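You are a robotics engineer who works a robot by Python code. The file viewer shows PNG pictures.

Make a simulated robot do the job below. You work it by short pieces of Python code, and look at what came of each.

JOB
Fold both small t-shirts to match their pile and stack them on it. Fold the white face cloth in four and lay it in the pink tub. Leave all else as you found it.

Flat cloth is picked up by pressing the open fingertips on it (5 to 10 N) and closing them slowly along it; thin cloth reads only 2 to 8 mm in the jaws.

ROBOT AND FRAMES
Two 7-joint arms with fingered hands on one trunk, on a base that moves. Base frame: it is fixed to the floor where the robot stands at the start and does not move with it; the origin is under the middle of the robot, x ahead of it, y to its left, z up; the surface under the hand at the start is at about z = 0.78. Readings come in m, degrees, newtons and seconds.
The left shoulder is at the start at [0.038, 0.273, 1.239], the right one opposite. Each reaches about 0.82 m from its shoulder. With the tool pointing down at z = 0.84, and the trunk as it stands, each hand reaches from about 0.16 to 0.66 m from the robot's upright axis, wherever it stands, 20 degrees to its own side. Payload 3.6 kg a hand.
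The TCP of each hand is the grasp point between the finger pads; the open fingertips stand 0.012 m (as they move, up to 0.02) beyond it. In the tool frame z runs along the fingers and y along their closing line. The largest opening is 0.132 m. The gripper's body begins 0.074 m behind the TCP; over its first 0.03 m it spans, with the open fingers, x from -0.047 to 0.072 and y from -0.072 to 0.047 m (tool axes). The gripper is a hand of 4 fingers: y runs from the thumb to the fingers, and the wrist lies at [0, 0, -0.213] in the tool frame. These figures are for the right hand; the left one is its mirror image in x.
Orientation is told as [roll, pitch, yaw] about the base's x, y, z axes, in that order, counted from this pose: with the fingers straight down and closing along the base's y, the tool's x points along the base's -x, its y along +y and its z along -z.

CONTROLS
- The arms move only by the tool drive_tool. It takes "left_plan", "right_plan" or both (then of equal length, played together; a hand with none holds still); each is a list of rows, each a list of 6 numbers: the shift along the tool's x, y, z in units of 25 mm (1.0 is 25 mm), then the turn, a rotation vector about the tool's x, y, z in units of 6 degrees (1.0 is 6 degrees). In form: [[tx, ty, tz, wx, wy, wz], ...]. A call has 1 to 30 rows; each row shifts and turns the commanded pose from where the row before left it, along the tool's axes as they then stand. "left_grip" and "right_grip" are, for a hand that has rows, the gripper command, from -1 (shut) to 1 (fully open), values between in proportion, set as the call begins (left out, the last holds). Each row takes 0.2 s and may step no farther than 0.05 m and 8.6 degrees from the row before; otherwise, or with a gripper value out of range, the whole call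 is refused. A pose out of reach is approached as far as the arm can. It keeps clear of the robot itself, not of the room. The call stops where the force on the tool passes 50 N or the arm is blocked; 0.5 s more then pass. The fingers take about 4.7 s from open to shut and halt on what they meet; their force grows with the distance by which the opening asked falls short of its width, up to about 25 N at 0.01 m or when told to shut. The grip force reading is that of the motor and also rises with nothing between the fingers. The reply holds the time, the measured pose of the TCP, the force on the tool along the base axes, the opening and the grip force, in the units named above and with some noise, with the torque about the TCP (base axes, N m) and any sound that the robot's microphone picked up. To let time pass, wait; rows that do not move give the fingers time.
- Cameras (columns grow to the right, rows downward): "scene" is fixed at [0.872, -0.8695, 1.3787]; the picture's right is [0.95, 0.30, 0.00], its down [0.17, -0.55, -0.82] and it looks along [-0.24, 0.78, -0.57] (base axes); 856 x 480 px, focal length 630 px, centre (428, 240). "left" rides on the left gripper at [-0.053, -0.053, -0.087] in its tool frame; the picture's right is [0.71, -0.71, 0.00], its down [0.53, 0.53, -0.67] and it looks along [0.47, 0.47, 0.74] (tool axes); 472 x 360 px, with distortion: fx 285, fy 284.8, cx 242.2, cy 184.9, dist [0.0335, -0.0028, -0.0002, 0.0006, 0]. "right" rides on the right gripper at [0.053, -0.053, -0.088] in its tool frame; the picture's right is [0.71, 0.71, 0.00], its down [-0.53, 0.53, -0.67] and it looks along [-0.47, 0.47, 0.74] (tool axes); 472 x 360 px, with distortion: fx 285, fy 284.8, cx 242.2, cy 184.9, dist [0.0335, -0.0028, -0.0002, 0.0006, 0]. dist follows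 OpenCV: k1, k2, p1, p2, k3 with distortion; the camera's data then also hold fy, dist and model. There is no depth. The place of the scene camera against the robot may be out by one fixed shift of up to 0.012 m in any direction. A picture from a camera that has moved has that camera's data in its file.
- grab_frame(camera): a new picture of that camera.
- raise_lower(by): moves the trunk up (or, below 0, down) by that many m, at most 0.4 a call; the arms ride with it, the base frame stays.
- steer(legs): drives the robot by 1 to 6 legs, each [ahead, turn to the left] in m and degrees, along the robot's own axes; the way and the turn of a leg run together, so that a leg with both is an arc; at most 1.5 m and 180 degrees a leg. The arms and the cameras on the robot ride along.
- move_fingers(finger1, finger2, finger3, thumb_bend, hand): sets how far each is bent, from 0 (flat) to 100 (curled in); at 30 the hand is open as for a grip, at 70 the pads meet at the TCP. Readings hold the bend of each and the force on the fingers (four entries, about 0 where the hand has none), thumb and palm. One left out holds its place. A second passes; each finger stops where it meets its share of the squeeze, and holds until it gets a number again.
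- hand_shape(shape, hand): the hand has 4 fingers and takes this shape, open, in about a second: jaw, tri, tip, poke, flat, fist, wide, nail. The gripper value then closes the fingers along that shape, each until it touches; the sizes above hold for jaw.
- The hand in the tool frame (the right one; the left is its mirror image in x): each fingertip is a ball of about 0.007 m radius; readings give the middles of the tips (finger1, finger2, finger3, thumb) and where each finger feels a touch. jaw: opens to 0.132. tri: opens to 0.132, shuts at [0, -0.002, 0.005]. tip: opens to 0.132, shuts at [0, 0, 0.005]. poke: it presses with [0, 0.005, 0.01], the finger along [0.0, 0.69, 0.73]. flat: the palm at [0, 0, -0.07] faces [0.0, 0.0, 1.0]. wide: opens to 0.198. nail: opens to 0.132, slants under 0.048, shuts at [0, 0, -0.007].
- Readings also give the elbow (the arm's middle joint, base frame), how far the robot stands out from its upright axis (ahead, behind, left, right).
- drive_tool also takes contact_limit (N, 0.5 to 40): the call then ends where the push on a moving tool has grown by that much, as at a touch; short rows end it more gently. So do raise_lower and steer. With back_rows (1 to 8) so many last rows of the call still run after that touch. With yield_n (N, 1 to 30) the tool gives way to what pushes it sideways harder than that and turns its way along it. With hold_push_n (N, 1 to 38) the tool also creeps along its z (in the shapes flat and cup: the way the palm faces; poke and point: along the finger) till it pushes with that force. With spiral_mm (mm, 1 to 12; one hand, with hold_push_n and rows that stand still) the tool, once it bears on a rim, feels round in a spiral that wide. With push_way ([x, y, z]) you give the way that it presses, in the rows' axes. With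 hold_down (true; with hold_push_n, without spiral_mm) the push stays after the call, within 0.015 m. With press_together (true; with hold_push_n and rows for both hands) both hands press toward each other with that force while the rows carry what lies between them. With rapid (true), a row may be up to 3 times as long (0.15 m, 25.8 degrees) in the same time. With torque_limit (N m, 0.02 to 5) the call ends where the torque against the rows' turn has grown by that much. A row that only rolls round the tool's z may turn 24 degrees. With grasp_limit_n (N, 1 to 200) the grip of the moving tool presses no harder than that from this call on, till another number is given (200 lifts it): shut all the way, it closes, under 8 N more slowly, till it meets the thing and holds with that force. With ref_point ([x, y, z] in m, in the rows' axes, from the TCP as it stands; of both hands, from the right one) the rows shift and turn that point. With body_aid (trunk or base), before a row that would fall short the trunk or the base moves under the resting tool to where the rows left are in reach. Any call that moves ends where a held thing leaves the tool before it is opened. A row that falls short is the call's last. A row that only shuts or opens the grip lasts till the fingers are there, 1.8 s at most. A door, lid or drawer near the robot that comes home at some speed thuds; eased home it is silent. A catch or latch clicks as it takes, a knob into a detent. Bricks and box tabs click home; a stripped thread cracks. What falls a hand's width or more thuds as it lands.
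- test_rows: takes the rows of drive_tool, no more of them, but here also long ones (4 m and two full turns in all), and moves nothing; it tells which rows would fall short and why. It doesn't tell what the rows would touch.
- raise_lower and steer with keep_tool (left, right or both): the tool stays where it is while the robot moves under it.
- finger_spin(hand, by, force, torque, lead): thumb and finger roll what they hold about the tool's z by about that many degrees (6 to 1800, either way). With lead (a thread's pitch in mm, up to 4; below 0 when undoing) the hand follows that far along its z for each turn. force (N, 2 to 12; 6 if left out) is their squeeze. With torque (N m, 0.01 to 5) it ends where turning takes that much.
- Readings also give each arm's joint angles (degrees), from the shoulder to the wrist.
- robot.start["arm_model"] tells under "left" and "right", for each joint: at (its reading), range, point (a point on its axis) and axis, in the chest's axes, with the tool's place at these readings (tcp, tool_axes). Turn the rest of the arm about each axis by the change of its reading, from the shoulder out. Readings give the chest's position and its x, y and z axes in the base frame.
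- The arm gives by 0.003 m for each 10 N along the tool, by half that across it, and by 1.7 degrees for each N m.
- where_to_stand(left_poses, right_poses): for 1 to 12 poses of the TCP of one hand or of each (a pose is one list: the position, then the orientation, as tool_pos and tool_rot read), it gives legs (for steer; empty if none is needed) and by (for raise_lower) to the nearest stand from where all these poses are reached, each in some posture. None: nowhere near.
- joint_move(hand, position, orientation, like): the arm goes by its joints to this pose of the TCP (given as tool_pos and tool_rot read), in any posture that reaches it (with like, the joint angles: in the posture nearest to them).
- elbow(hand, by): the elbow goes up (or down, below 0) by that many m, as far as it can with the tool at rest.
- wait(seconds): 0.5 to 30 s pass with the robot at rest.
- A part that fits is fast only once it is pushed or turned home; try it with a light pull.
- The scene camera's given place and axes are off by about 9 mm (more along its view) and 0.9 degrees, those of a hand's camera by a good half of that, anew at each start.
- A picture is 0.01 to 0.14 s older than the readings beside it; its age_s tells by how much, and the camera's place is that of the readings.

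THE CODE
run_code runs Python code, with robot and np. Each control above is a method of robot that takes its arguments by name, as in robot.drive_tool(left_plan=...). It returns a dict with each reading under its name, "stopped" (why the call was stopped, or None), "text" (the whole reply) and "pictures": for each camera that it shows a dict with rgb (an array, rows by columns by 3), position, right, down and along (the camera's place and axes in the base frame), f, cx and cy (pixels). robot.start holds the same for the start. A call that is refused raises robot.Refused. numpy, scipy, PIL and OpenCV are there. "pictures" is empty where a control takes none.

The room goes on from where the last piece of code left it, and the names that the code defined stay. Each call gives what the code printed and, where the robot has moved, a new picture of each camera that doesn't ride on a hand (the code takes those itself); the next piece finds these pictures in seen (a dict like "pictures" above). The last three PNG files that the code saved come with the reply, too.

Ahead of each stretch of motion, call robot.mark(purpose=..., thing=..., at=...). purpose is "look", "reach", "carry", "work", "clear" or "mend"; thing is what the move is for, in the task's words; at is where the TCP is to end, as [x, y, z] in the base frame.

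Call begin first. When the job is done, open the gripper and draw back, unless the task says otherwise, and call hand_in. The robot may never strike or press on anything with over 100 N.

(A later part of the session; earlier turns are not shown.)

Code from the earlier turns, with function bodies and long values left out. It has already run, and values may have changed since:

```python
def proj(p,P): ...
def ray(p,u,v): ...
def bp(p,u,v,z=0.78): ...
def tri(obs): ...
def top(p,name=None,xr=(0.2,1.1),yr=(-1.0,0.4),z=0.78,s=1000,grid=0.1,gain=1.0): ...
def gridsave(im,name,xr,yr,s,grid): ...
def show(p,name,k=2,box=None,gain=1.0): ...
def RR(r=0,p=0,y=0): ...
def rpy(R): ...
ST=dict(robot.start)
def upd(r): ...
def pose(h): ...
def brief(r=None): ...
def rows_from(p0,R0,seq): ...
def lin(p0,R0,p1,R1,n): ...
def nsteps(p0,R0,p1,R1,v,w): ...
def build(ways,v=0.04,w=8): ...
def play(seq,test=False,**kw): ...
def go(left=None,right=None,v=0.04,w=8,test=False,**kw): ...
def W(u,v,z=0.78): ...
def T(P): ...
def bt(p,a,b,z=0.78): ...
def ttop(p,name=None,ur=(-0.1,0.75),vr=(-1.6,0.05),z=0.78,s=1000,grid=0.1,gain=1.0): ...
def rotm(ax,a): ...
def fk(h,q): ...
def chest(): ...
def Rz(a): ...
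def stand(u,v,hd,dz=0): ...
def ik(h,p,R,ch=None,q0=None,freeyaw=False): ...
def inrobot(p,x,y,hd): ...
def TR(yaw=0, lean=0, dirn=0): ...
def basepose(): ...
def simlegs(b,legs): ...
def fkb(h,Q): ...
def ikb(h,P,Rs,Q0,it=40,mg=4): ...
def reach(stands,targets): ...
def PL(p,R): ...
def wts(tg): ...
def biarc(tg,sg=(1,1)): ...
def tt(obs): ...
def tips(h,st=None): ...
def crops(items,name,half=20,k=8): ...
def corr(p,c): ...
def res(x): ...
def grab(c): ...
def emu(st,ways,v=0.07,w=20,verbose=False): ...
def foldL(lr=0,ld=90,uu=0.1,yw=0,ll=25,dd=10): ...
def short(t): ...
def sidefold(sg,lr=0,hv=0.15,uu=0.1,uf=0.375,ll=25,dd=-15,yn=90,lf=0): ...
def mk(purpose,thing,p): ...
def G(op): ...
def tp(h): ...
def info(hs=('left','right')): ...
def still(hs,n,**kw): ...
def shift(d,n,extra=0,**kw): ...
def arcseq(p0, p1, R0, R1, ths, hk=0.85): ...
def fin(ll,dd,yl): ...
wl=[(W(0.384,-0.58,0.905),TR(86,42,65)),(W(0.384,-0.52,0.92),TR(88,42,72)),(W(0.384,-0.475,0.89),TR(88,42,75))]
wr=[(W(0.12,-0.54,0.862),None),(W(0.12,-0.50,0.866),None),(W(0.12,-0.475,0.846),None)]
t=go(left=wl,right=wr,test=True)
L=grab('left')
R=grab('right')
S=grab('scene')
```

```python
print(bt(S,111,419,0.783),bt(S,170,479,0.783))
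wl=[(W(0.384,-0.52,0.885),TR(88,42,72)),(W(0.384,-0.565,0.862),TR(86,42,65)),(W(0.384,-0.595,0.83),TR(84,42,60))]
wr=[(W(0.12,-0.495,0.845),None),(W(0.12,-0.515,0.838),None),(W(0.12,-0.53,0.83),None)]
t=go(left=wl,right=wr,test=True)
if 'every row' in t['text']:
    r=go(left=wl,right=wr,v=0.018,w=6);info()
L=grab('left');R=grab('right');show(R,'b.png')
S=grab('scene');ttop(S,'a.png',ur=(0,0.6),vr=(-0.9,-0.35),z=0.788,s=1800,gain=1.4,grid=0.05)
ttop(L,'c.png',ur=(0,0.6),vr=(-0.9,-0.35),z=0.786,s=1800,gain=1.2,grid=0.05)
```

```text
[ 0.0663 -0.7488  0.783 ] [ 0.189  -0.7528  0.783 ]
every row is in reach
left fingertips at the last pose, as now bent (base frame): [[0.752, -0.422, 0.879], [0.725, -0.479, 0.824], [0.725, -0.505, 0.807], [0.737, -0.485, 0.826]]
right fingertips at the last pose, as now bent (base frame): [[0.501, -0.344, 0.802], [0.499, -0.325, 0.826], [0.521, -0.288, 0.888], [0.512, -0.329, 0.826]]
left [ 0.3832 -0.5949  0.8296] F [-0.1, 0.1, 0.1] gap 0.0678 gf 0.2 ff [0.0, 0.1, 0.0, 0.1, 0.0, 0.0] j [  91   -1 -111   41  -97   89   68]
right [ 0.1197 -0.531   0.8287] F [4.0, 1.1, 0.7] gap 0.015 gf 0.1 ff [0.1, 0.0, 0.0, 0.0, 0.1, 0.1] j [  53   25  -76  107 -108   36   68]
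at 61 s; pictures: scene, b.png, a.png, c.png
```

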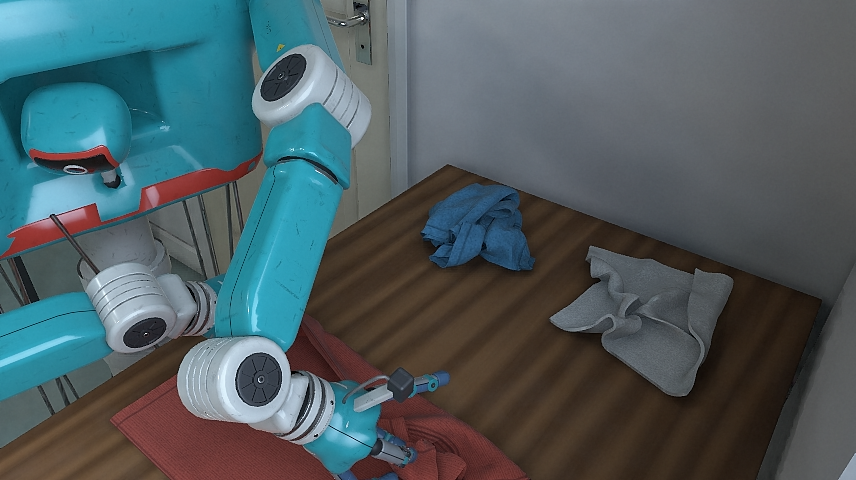

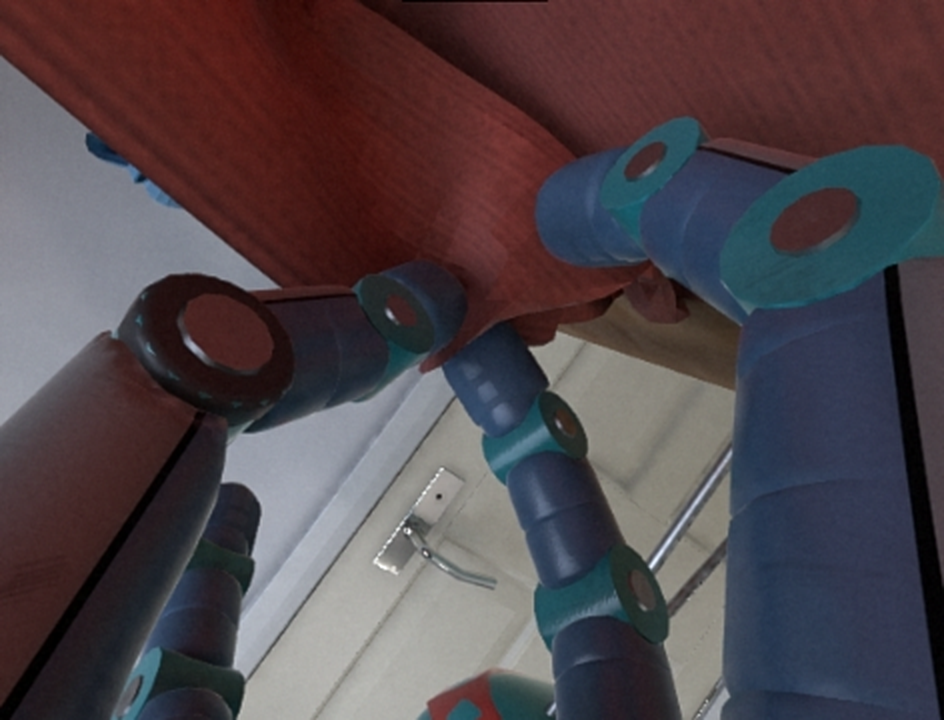

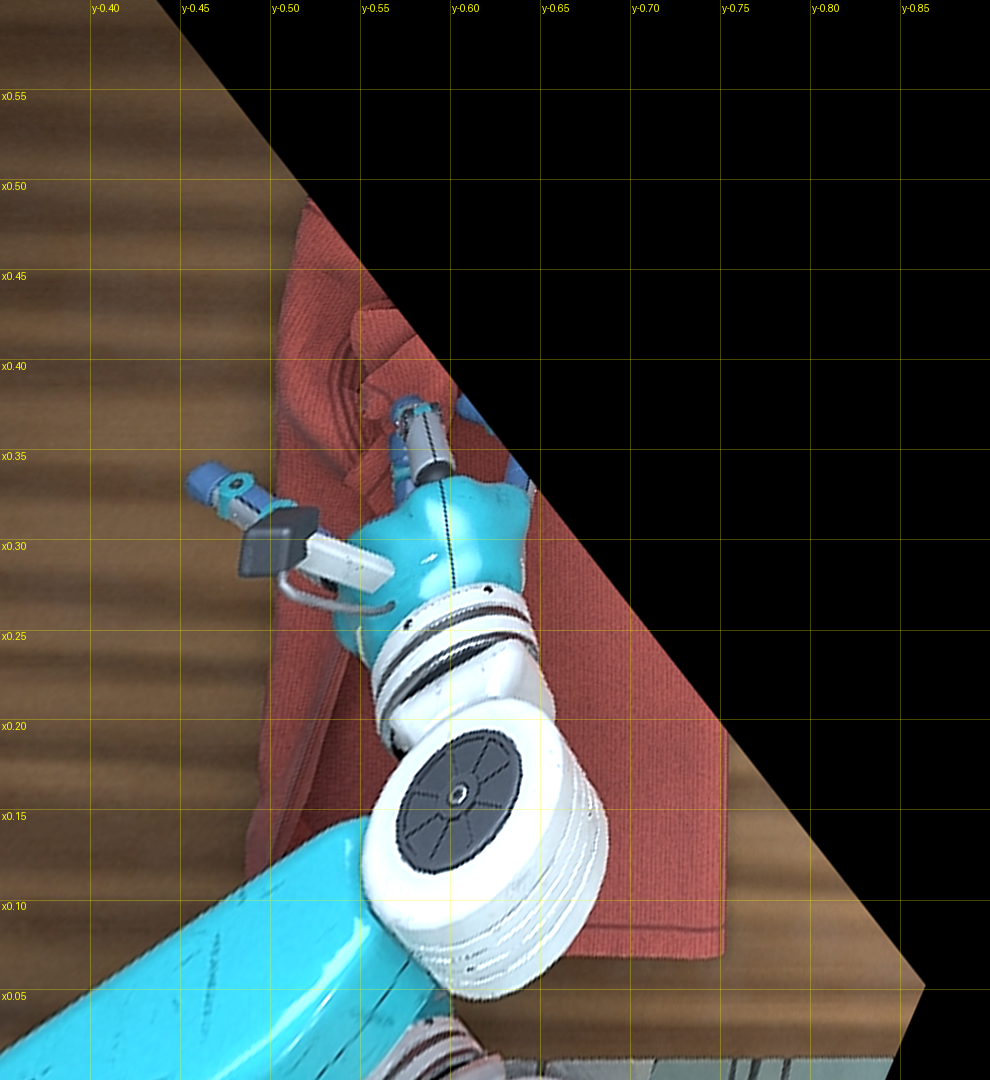

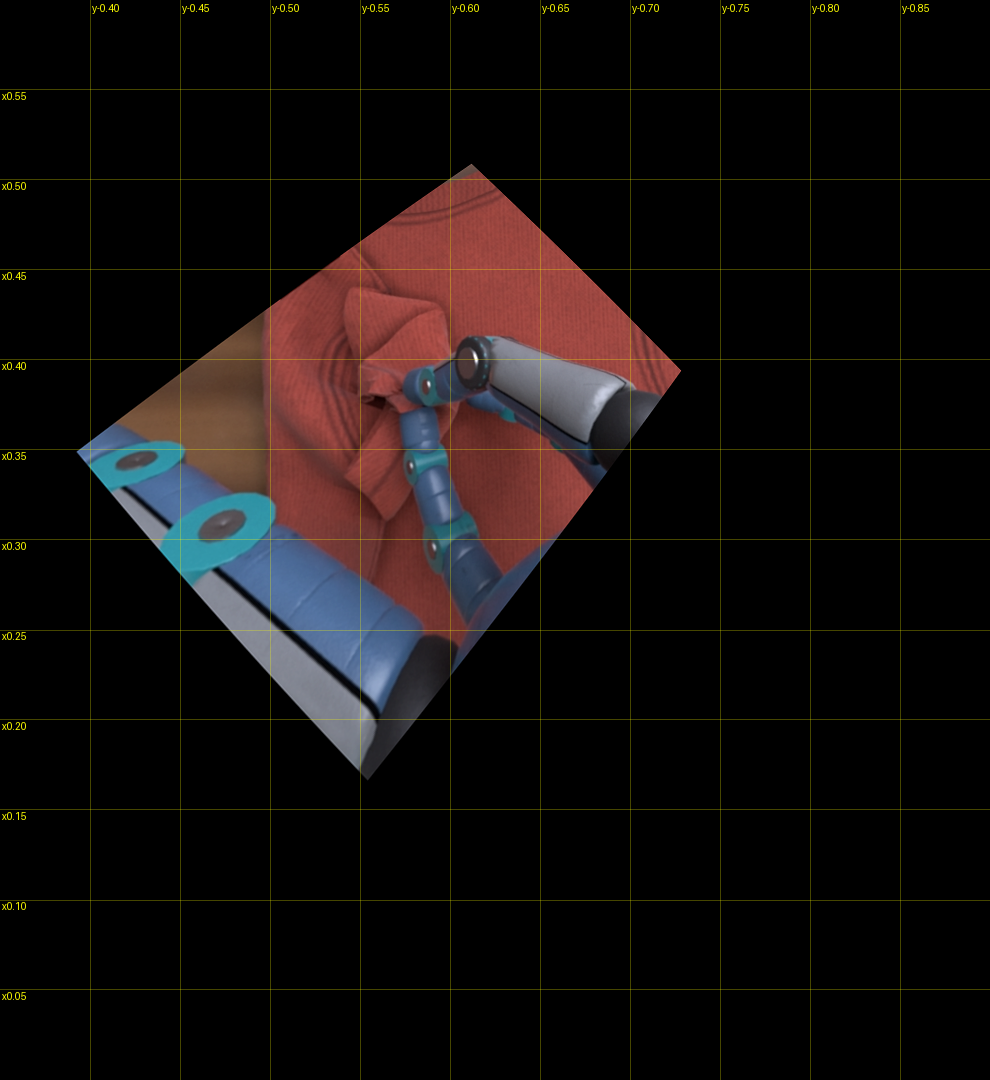

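```python
r=go(left=[(W(0.384,-0.612,0.833),None)],right=[(W(0.117,-0.54,0.828),None)],v=0.012)
mk('clear','red t-shirt',W(0.34,-0.66,0.92))
r=upd(robot.move_fingers(hand='left',finger2=54,thumb_bend=54))
r=upd(robot.move_fingers(hand='right',finger2=54,thumb_bend=54))
L=grab('left');R=grab('right');show(L,'a.png');show(R,'b.png')
wl=[(W(0.37,-0.64,0.862),None),(W(0.36,-0.64,0.98),TR(100,25,30))]
wr=[(W(0.117,-0.575,0.85),None),(W(0.10,-0.68,0.96),TR(50,30,90))]
t=go(left=wl,right=wr,test=True)
if 'every row' in t['text']:
    r=go(left=wl,right=wr,v=[0.015,0.035]);info()
S=grab('scene');ttop(S,'c.png',ur=(0,0.6),vr=(-0.9,-0.35),z=0.788,s=1800,gain=1.4,grid=0.05)
```

```text
left hand would fall short: row 1, 2 (row 1: the arm would meet the robot's body; short by 0.021 m and 0.0 degrees; another posture of the arm reaches the last pose; with body_aid the robot looks for a place from which the rows are in reach)
left fingertips at the last pose, as now bent (base frame): [[0.705, -0.436, 0.991], [0.666, -0.511, 0.963], [0.691, -0.546, 0.97], [0.724, -0.523, 0.989]]
right fingertips at the last pose, as now bent (base frame): [[0.41, -0.474, 0.943], [0.418, -0.436, 0.965], [0.497, -0.433, 0.985], [0.452, -0.489, 0.944]]
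at 66 s; pictures: scene, a.png, b.png, c.png
```

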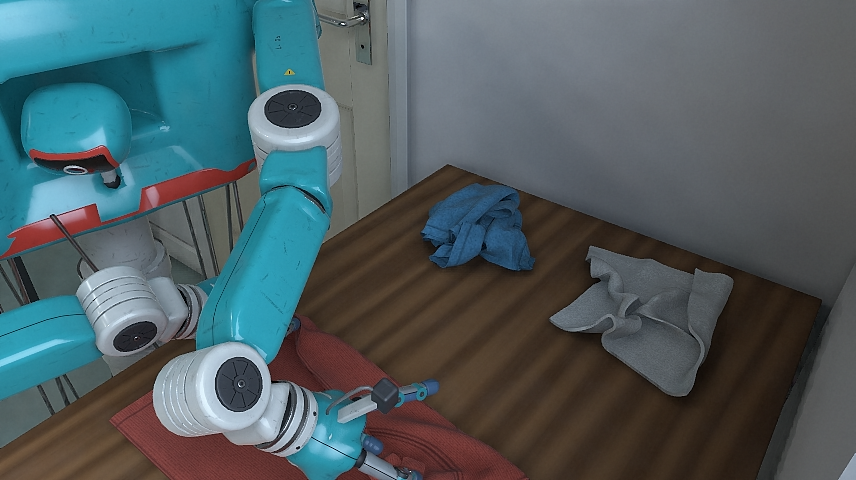

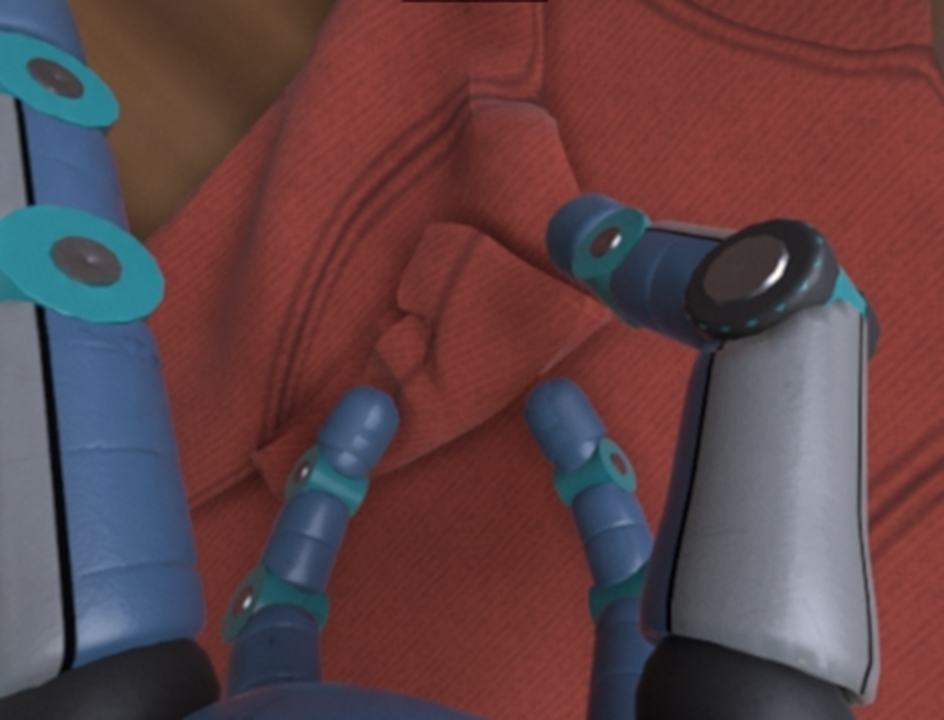

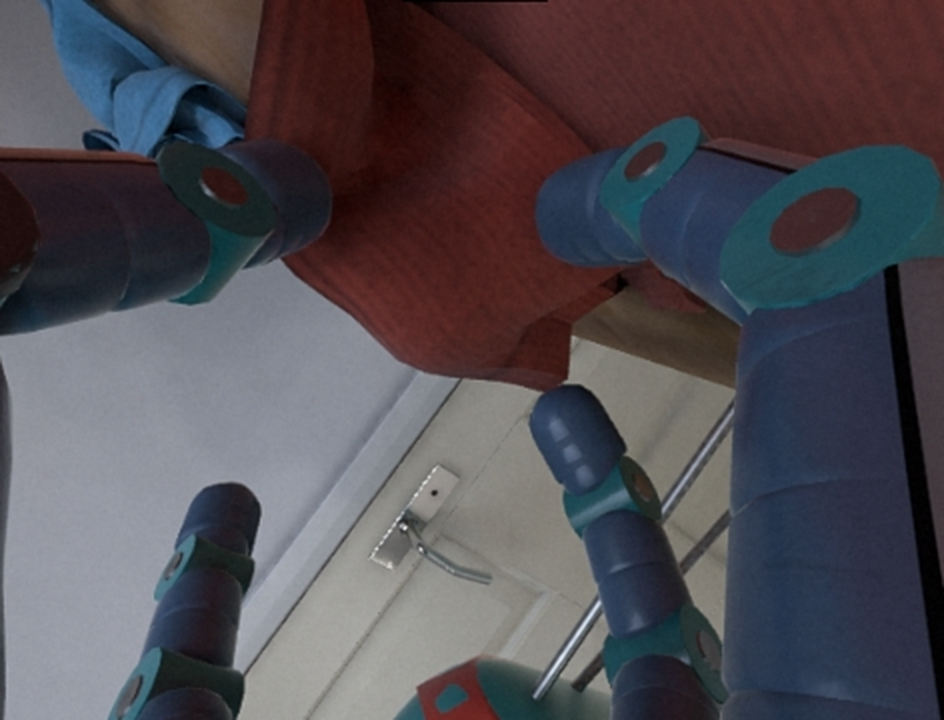

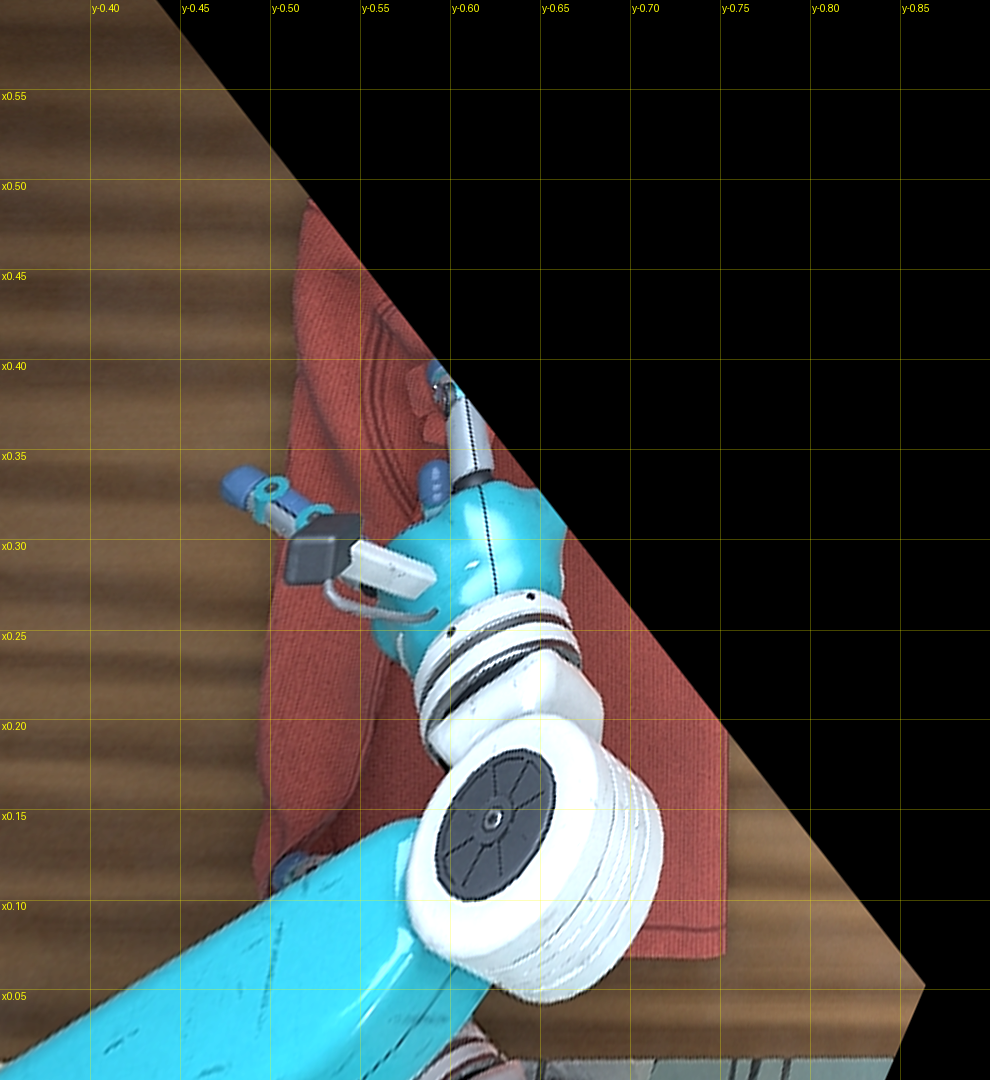

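```python
wl=[(W(0.38,-0.61,0.87),TR(84,36,50)),(W(0.38,-0.50,1.0),TR(100,10,0))]
wr=[(W(0.117,-0.58,0.842),None),(W(0.10,-0.70,0.97),TR(30,20,90))]
t=go(left=wl,right=wr,test=True)
if 'every row' in t['text']:
    r=go(left=wl,right=wr,v=[0.015,0.035]);info()
S=grab('scene');ttop(S,'c.png',ur=(0,0.6),vr=(-0.9,-0.35),z=0.788,s=1800,gain=1.4,grid=0.05)
L=grab('left');R=grab('right');show(L,'a.png');show(R,'b.png')
```

```text
every row is in reach
left fingertips at the last pose, as now bent (base frame): [[0.774, -0.312, 0.996], [0.729, -0.388, 0.989], [0.755, -0.423, 0.995], [0.792, -0.399, 1.0]]
right fingertips at the last pose, as now bent (base frame): [[0.398, -0.486, 0.959], [0.422, -0.451, 0.973], [0.5, -0.472, 0.979], [0.433, -0.513, 0.955]]
STOPPED stopped in row 3 (right hand): the held thing left the tool; the commanded pose is now the measured one
left [ 0.3811 -0.6098  0.8607] F [-0.1, -0.2, 0.1] gap 0.0742 gf 0.1 ff [0.0, 0.1, 0.1, 0.0, 0.0, 0.0] j [  80    6  -77   54 -129  103   68]
right [ 0.1169 -0.5704  0.8384] F [3.6, 1.1, 0.8] gap 0.0291 gf 0.1 ff [0.1, 0.1, 0.1, 0.1, 0.0, 0.0] j [  52   32  -75  112 -104   36   65]
at 67 s; pictures: scene, c.png, a.png, b.png
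```

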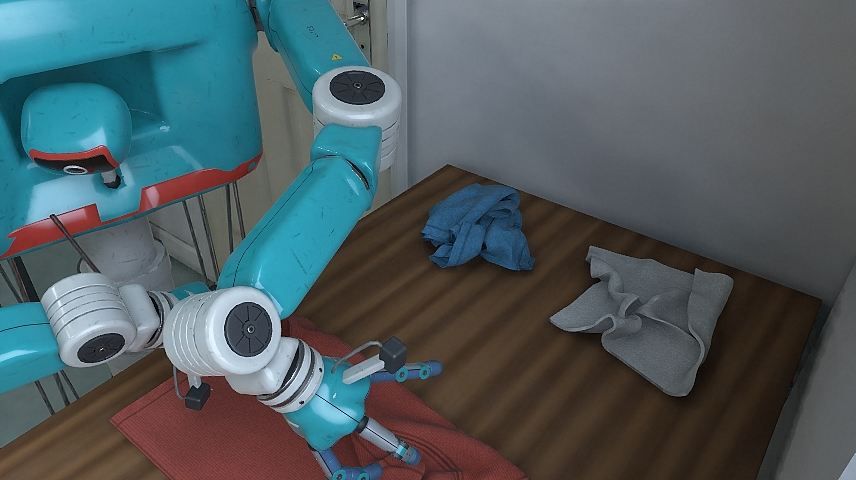

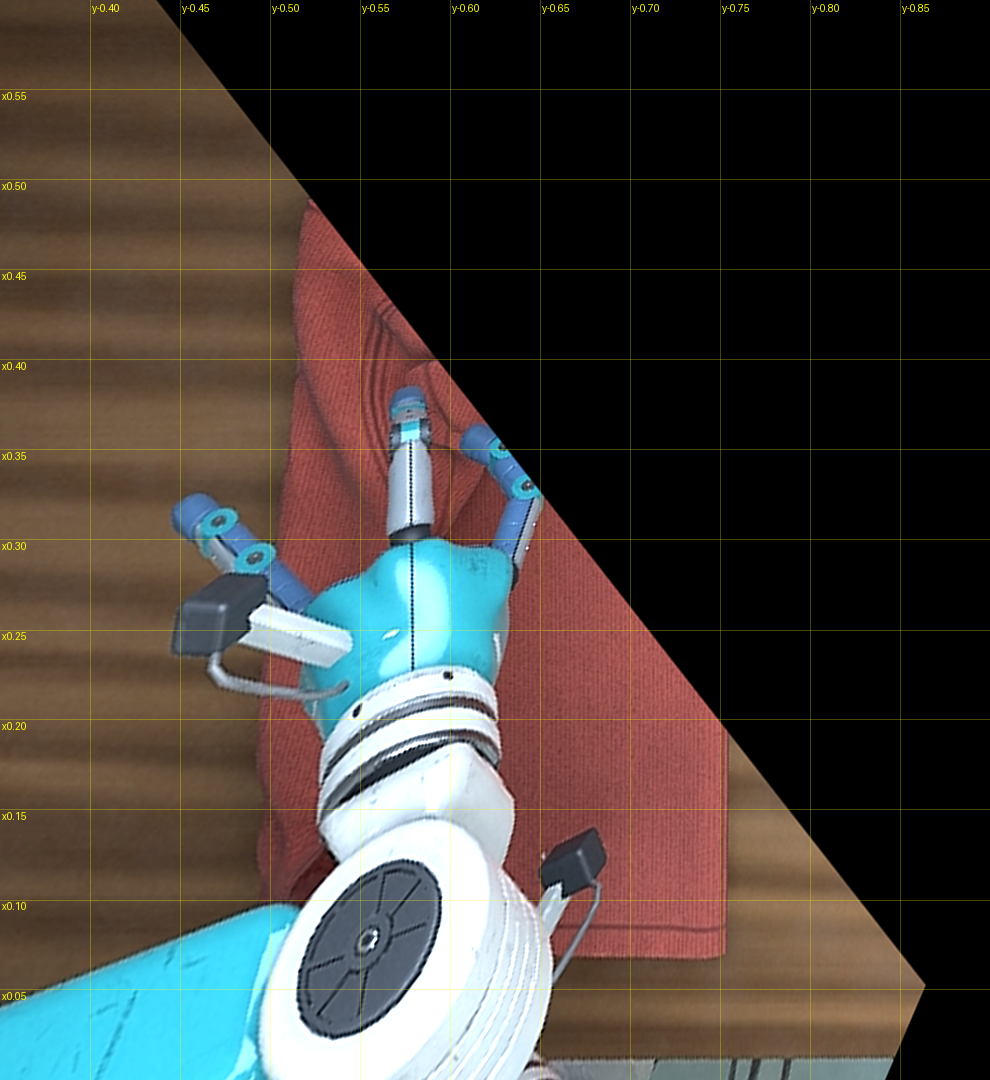

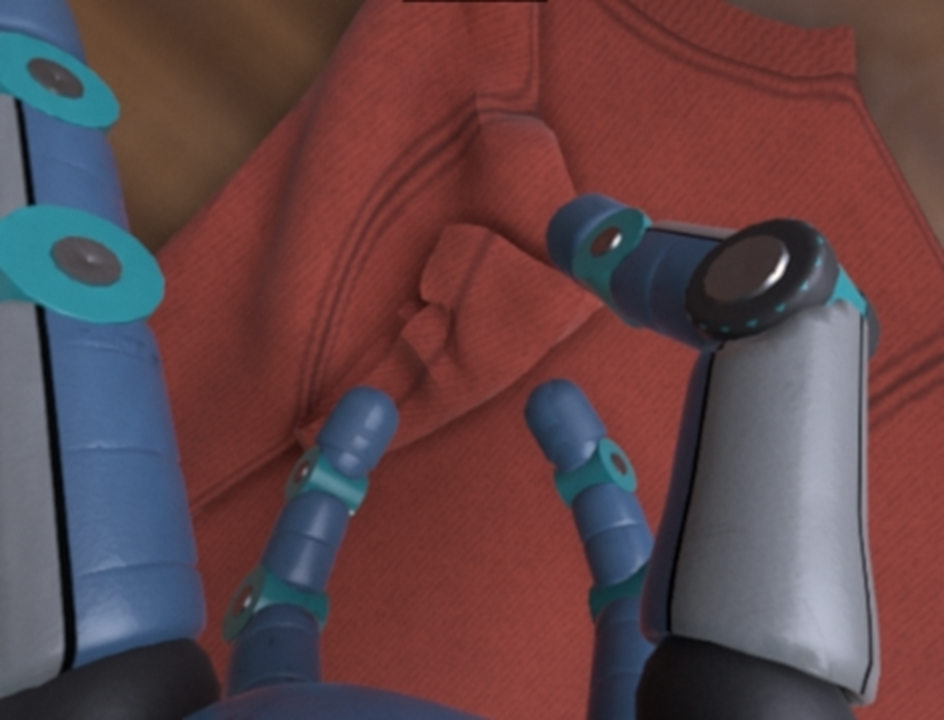

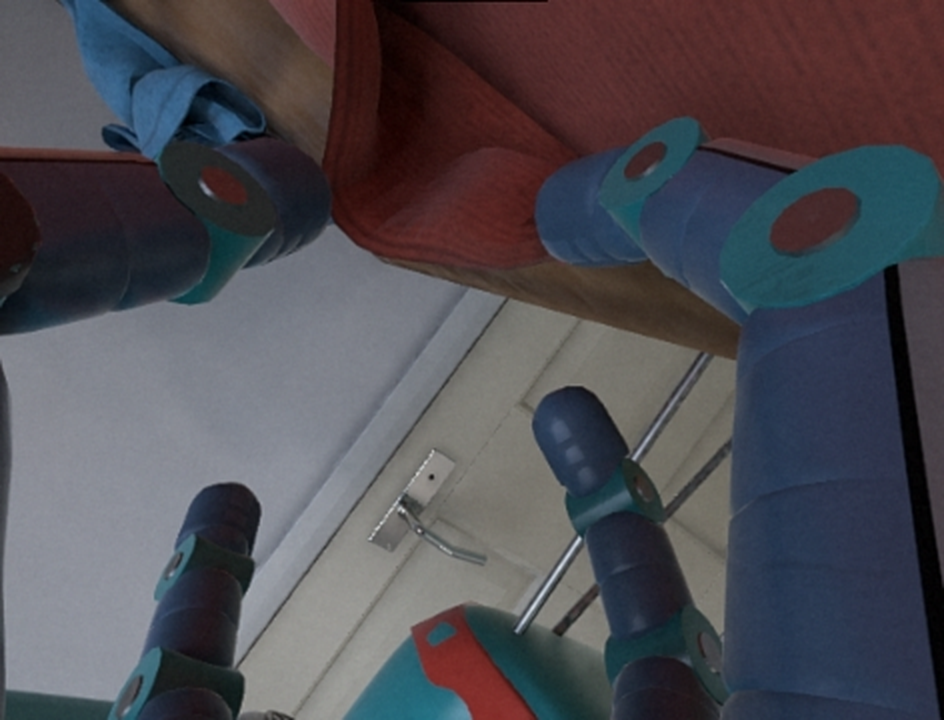

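```python
wl=wl[1:];wr=wr[1:]
t=go(left=wl,right=wr,test=True)
if 'every row' in t['text']:
    r=go(left=wl,right=wr,v=0.035);info()
S=grab('scene');ttop(S,'c.png',ur=(0,0.6),vr=(-0.9,-0.35),z=0.788,s=1800,gain=1.4,grid=0.05)
L=grab('left');R=grab('right');show(L,'a.png');show(R,'b.png')
```

```text
every row is in reach
left fingertips at the last pose, as now bent (base frame): [[0.775, -0.313, 0.997], [0.729, -0.389, 0.99], [0.755, -0.424, 0.995], [0.792, -0.4, 1.001]]
right fingertips at the last pose, as now bent (base frame): [[0.399, -0.486, 0.96], [0.422, -0.451, 0.974], [0.501, -0.472, 0.979], [0.434, -0.513, 0.956]]
left [ 0.3798 -0.4997  1.0007] F [0.2, -0.2, 0.2] gap 0.0742 gf 0.0 ff [0.1, 0.0, 0.1, 0.0, 0.0, 0.0] j [  78   46  -56   92 -102   99   80]
right [ 0.1004 -0.6994  0.9706] F [1.3, 0.5, 0.1] gap 0.0291 gf 0.1 ff [0.1, 0.1, 0.1, 0.1, 0.0, 0.0] j [ 71  44 -57 131 -91  82 147]
at 69 s; pictures: scene, c.png, a.png, b.png
```

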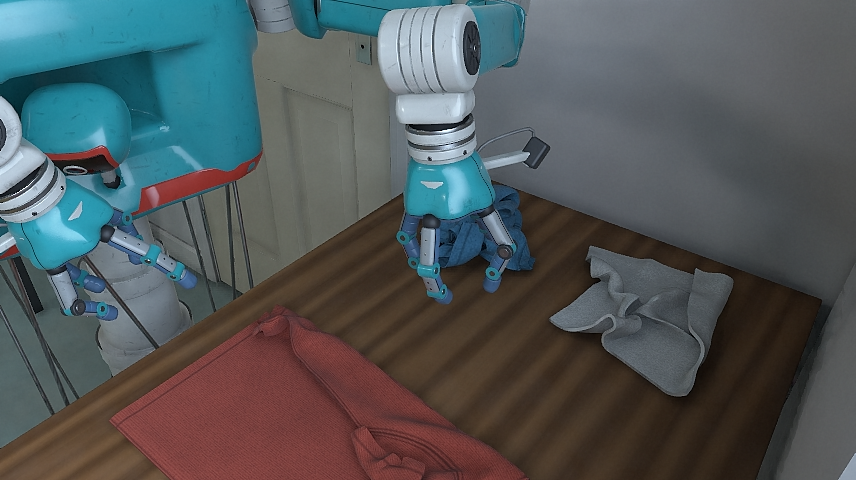

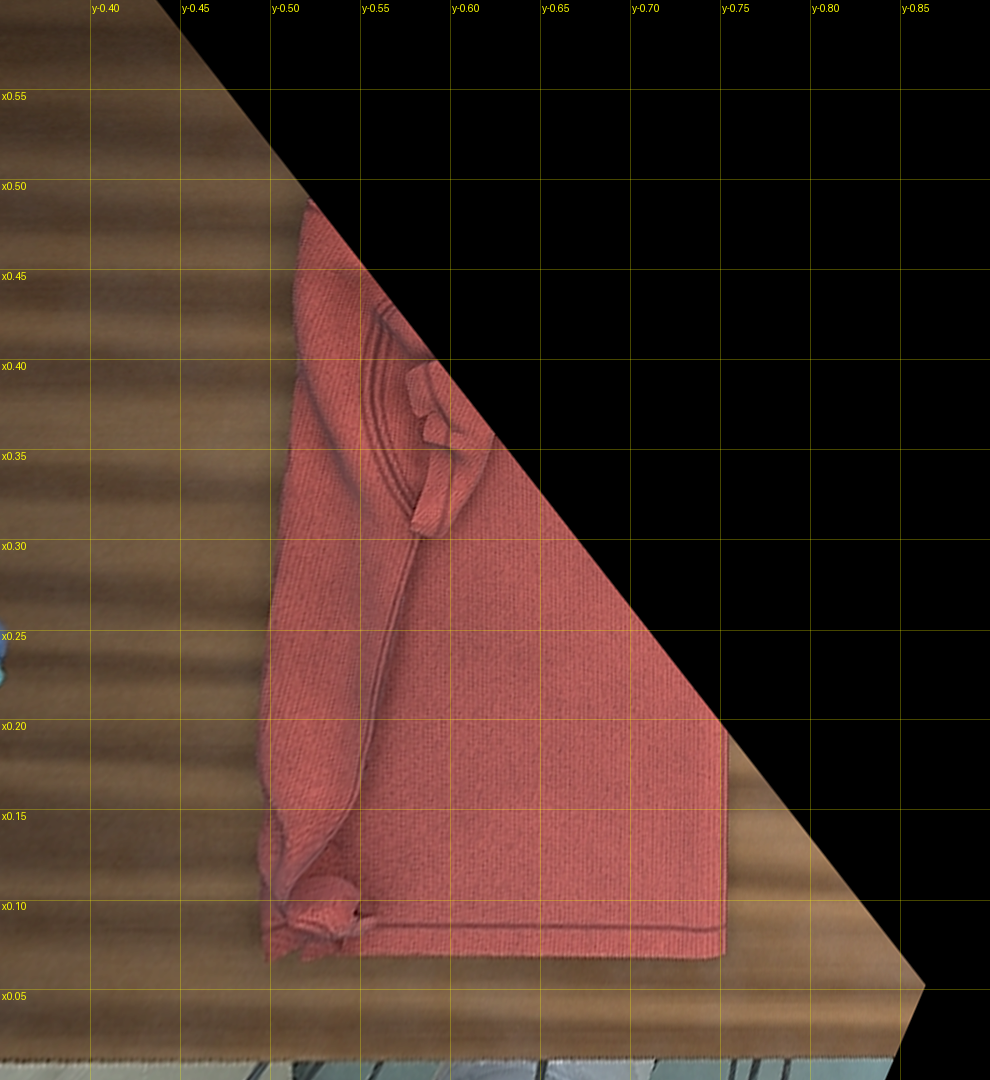

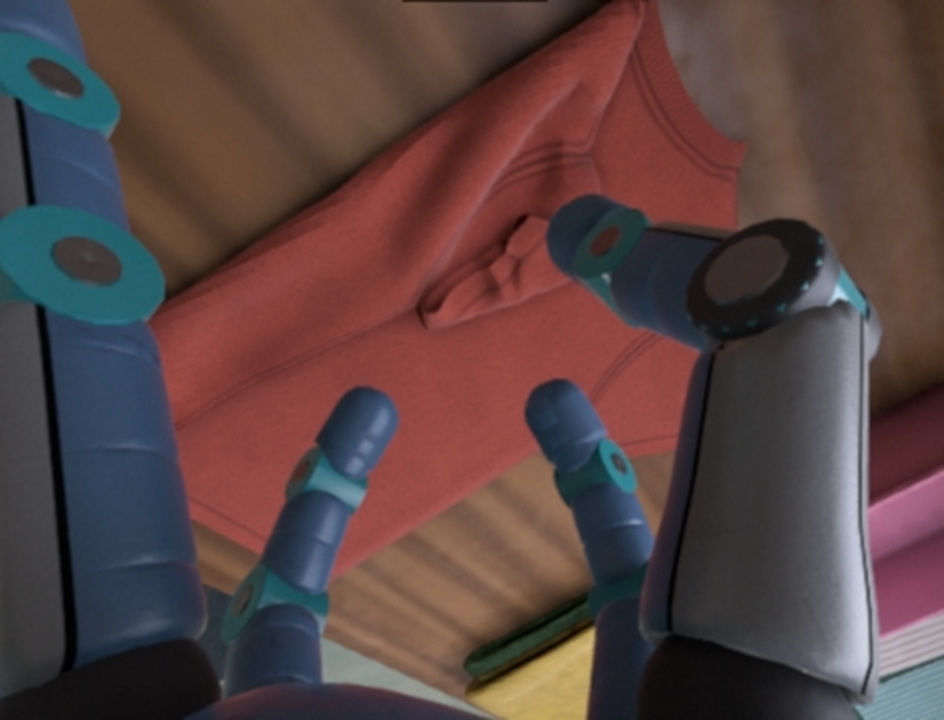

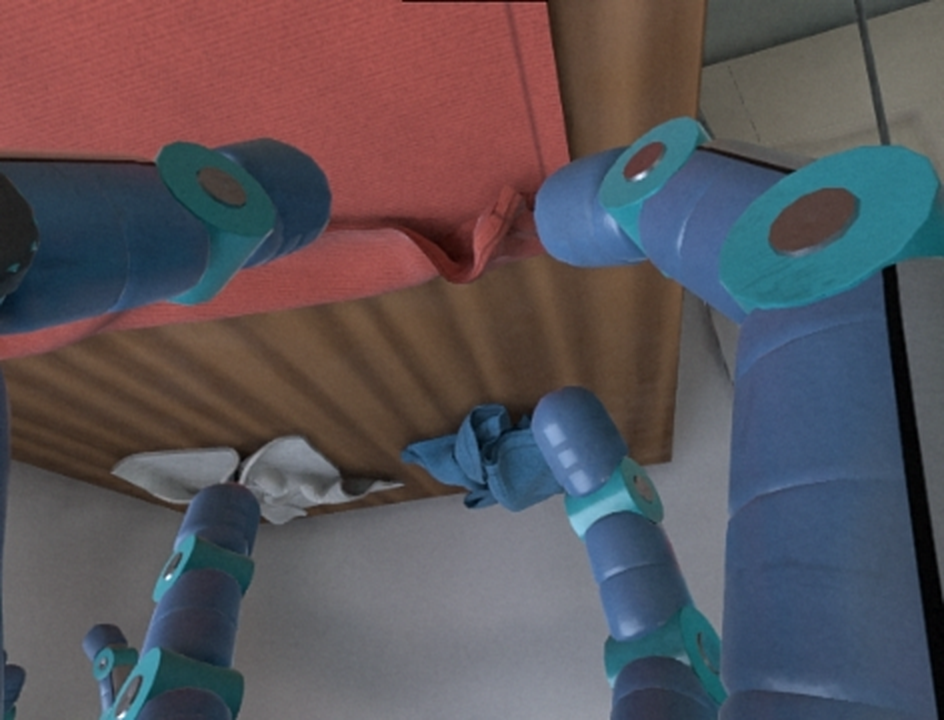

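```python
show(S,'a.png',k=10,box=(230,285,350,375),gain=1.6)
show(R,'b.png',k=8,box=(170,60,310,170),gain=1.3)
ttop(L,'c.png',ur=(0,0.6),vr=(-0.9,-0.35),z=0.786,s=1800,gain=1.2,grid=0.05)
```

```text
at 69 s; pictures: a.png, b.png, c.png
```

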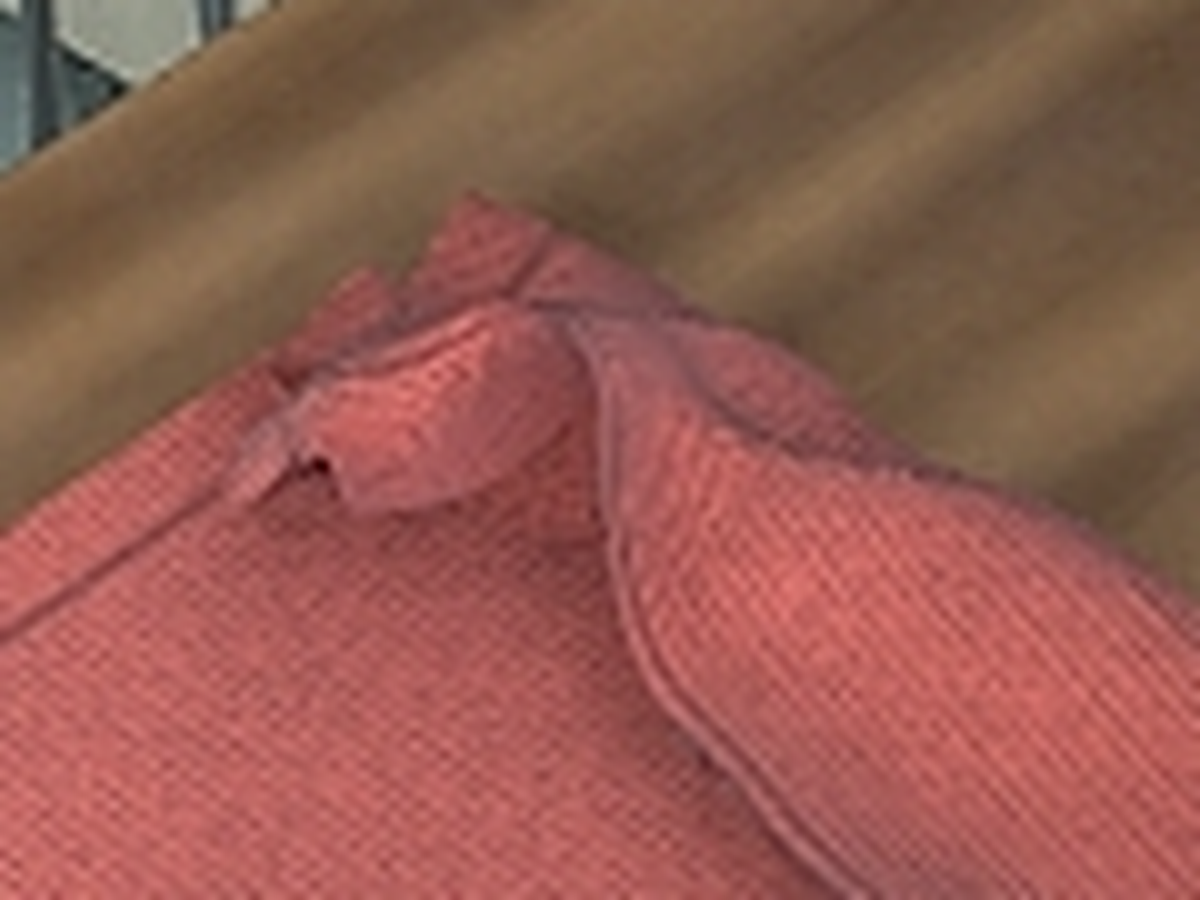

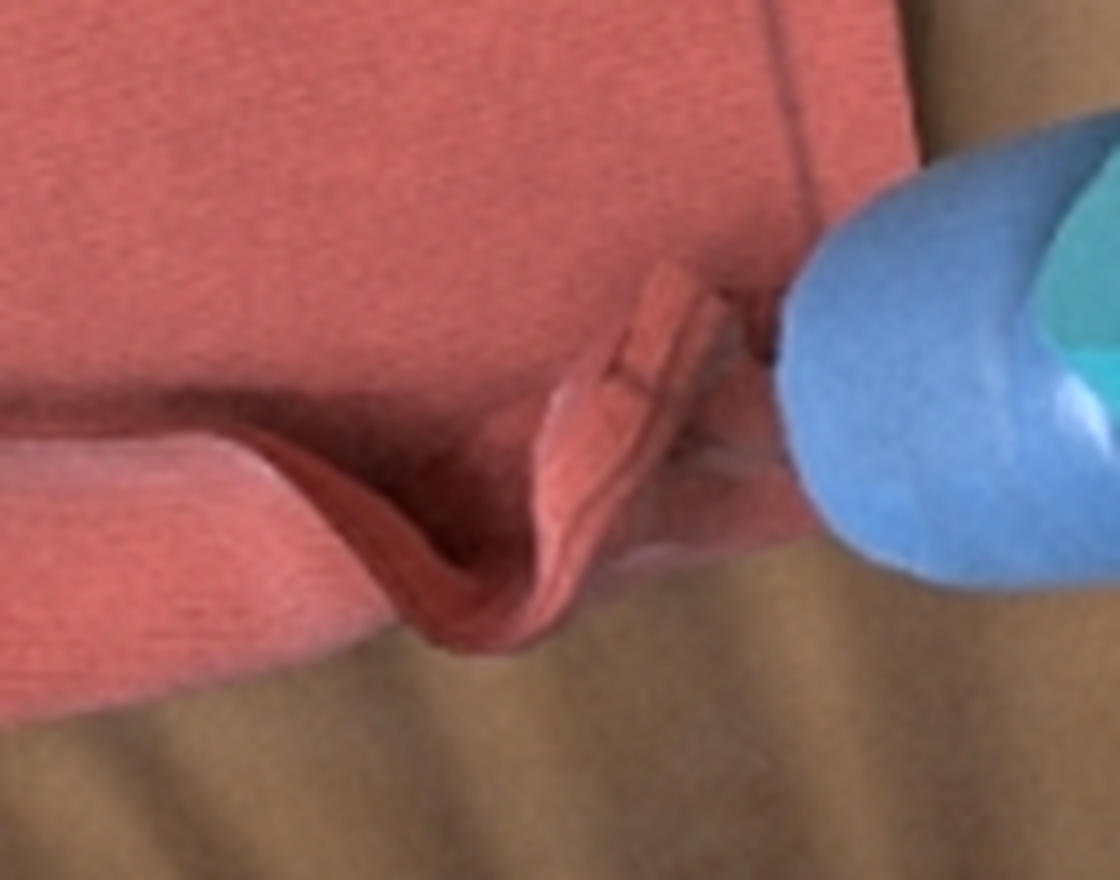

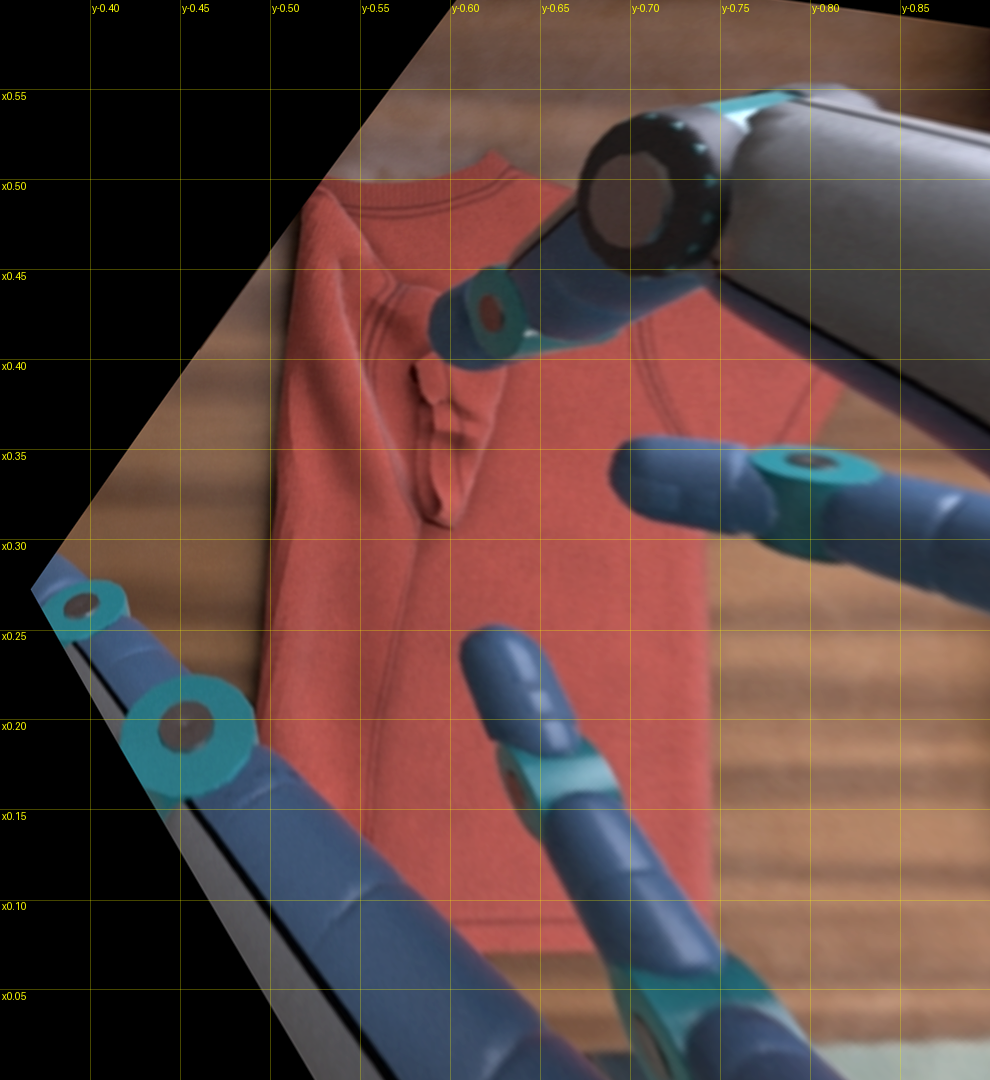

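```python
wl=[(W(0.395,-0.543,0.86),TR(80))]
wr=[(W(0.30,-0.78,0.93),TR(10,5,0)),(W(0.38,-0.795,0.86),TR(-12))]
wl=[(W(0.39,-0.52,0.93),TR(90,5,0))]+wl
t=go(left=wl,right=wr,test=True)
print(emu((*basepose(),-0.06),dict(left=wl+[(W(0.395,-0.543,0.795),None)],right=wr+[(W(0.38,-0.795,0.79),None)])))
for st in [(-0.181,-0.58,-11.7,-0.10),(-0.181,-0.585,-6,-0.06),(-0.181,-0.585,-6,-0.10)]:
    print(st,short(emu(st,dict(left=wl+[(W(0.395,-0.543,0.795),None)],right=wr+[(W(0.38,-0.795,0.79),None)]))))
```

```text
every row is in reach
left fingertips at the last pose, as now bent (base frame): [[0.8, -0.369, 0.858], [0.73, -0.424, 0.854], [0.743, -0.466, 0.853], [0.787, -0.457, 0.854]]
right fingertips at the last pose, as now bent (base frame): [[0.631, -0.655, 0.855], [0.674, -0.644, 0.854], [0.719, -0.712, 0.856], [0.638, -0.699, 0.855]]
(7 rows) every row is in reach
(-0.181, -0.58, -11.7, -0.1) (7 rows) every row is in reach
(-0.181, -0.585, -6, -0.06) (7 rows) every row is in reach
(-0.181, -0.585, -6, -0.1) (7 rows) every row is in reach
at 69 s; pictures: scene
```

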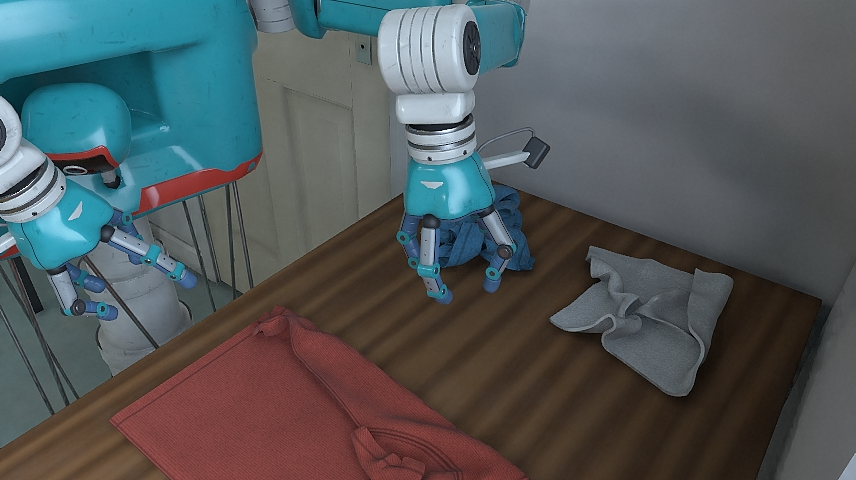

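```python
mk('mend','red t-shirt',W(0.395,-0.543,0.8))
r=go(left=wl,right=wr,left_grip=G(0.105),right_grip=G(0.026),v=0.03);info()
for h in ['left','right']: print(ST[h+'_shape'],ST[h+'_fingertips'],ST[h+'_bend'])
L=grab('left');R=grab('right');show(L,'a.png');show(R,'b.png')
ttop(R,'c.png',ur=(0.25,0.6),vr=(-0.9,-0.45),z=0.781,s=2400,gain=1.2,grid=0.05)
```

```text
left [ 0.3948 -0.544   0.8603] F [-0.1, 0.2, 0.2] gap 0.1062 gf 0.2 ff [0.1, 0.0, 0.0, 0.0, 0.1, 0.1] j [  72   32  -64   69 -104   88   51]
right [ 0.3801 -0.7959  0.859 ] F [0.0, 0.1, 0.2] gap 0.025 gf 0.0 ff [0.1, 0.1, 0.0, 0.1, 0.0, 0.0] j [  80   17  -69   43 -100   85  131]
tip [[-0.0921, -0.0003, -0.0058], [0.0002, 0.0586, 0.0055], [0.0959, 0.0002, -0.0087], [0.0006, -0.0588, 0.0054]] [9.0, 38.0, 5.0, 38.0]
tip [[0.0928, 0.0003, -0.0058], [-0.0002, 0.0197, 0.0052], [-0.0942, 0.0005, -0.0071], [0.0, -0.0201, 0.0056]] [9.0, 62.0, 7.0, 62.0]
at 72 s; pictures: scene, a.png, b.png, c.png
```

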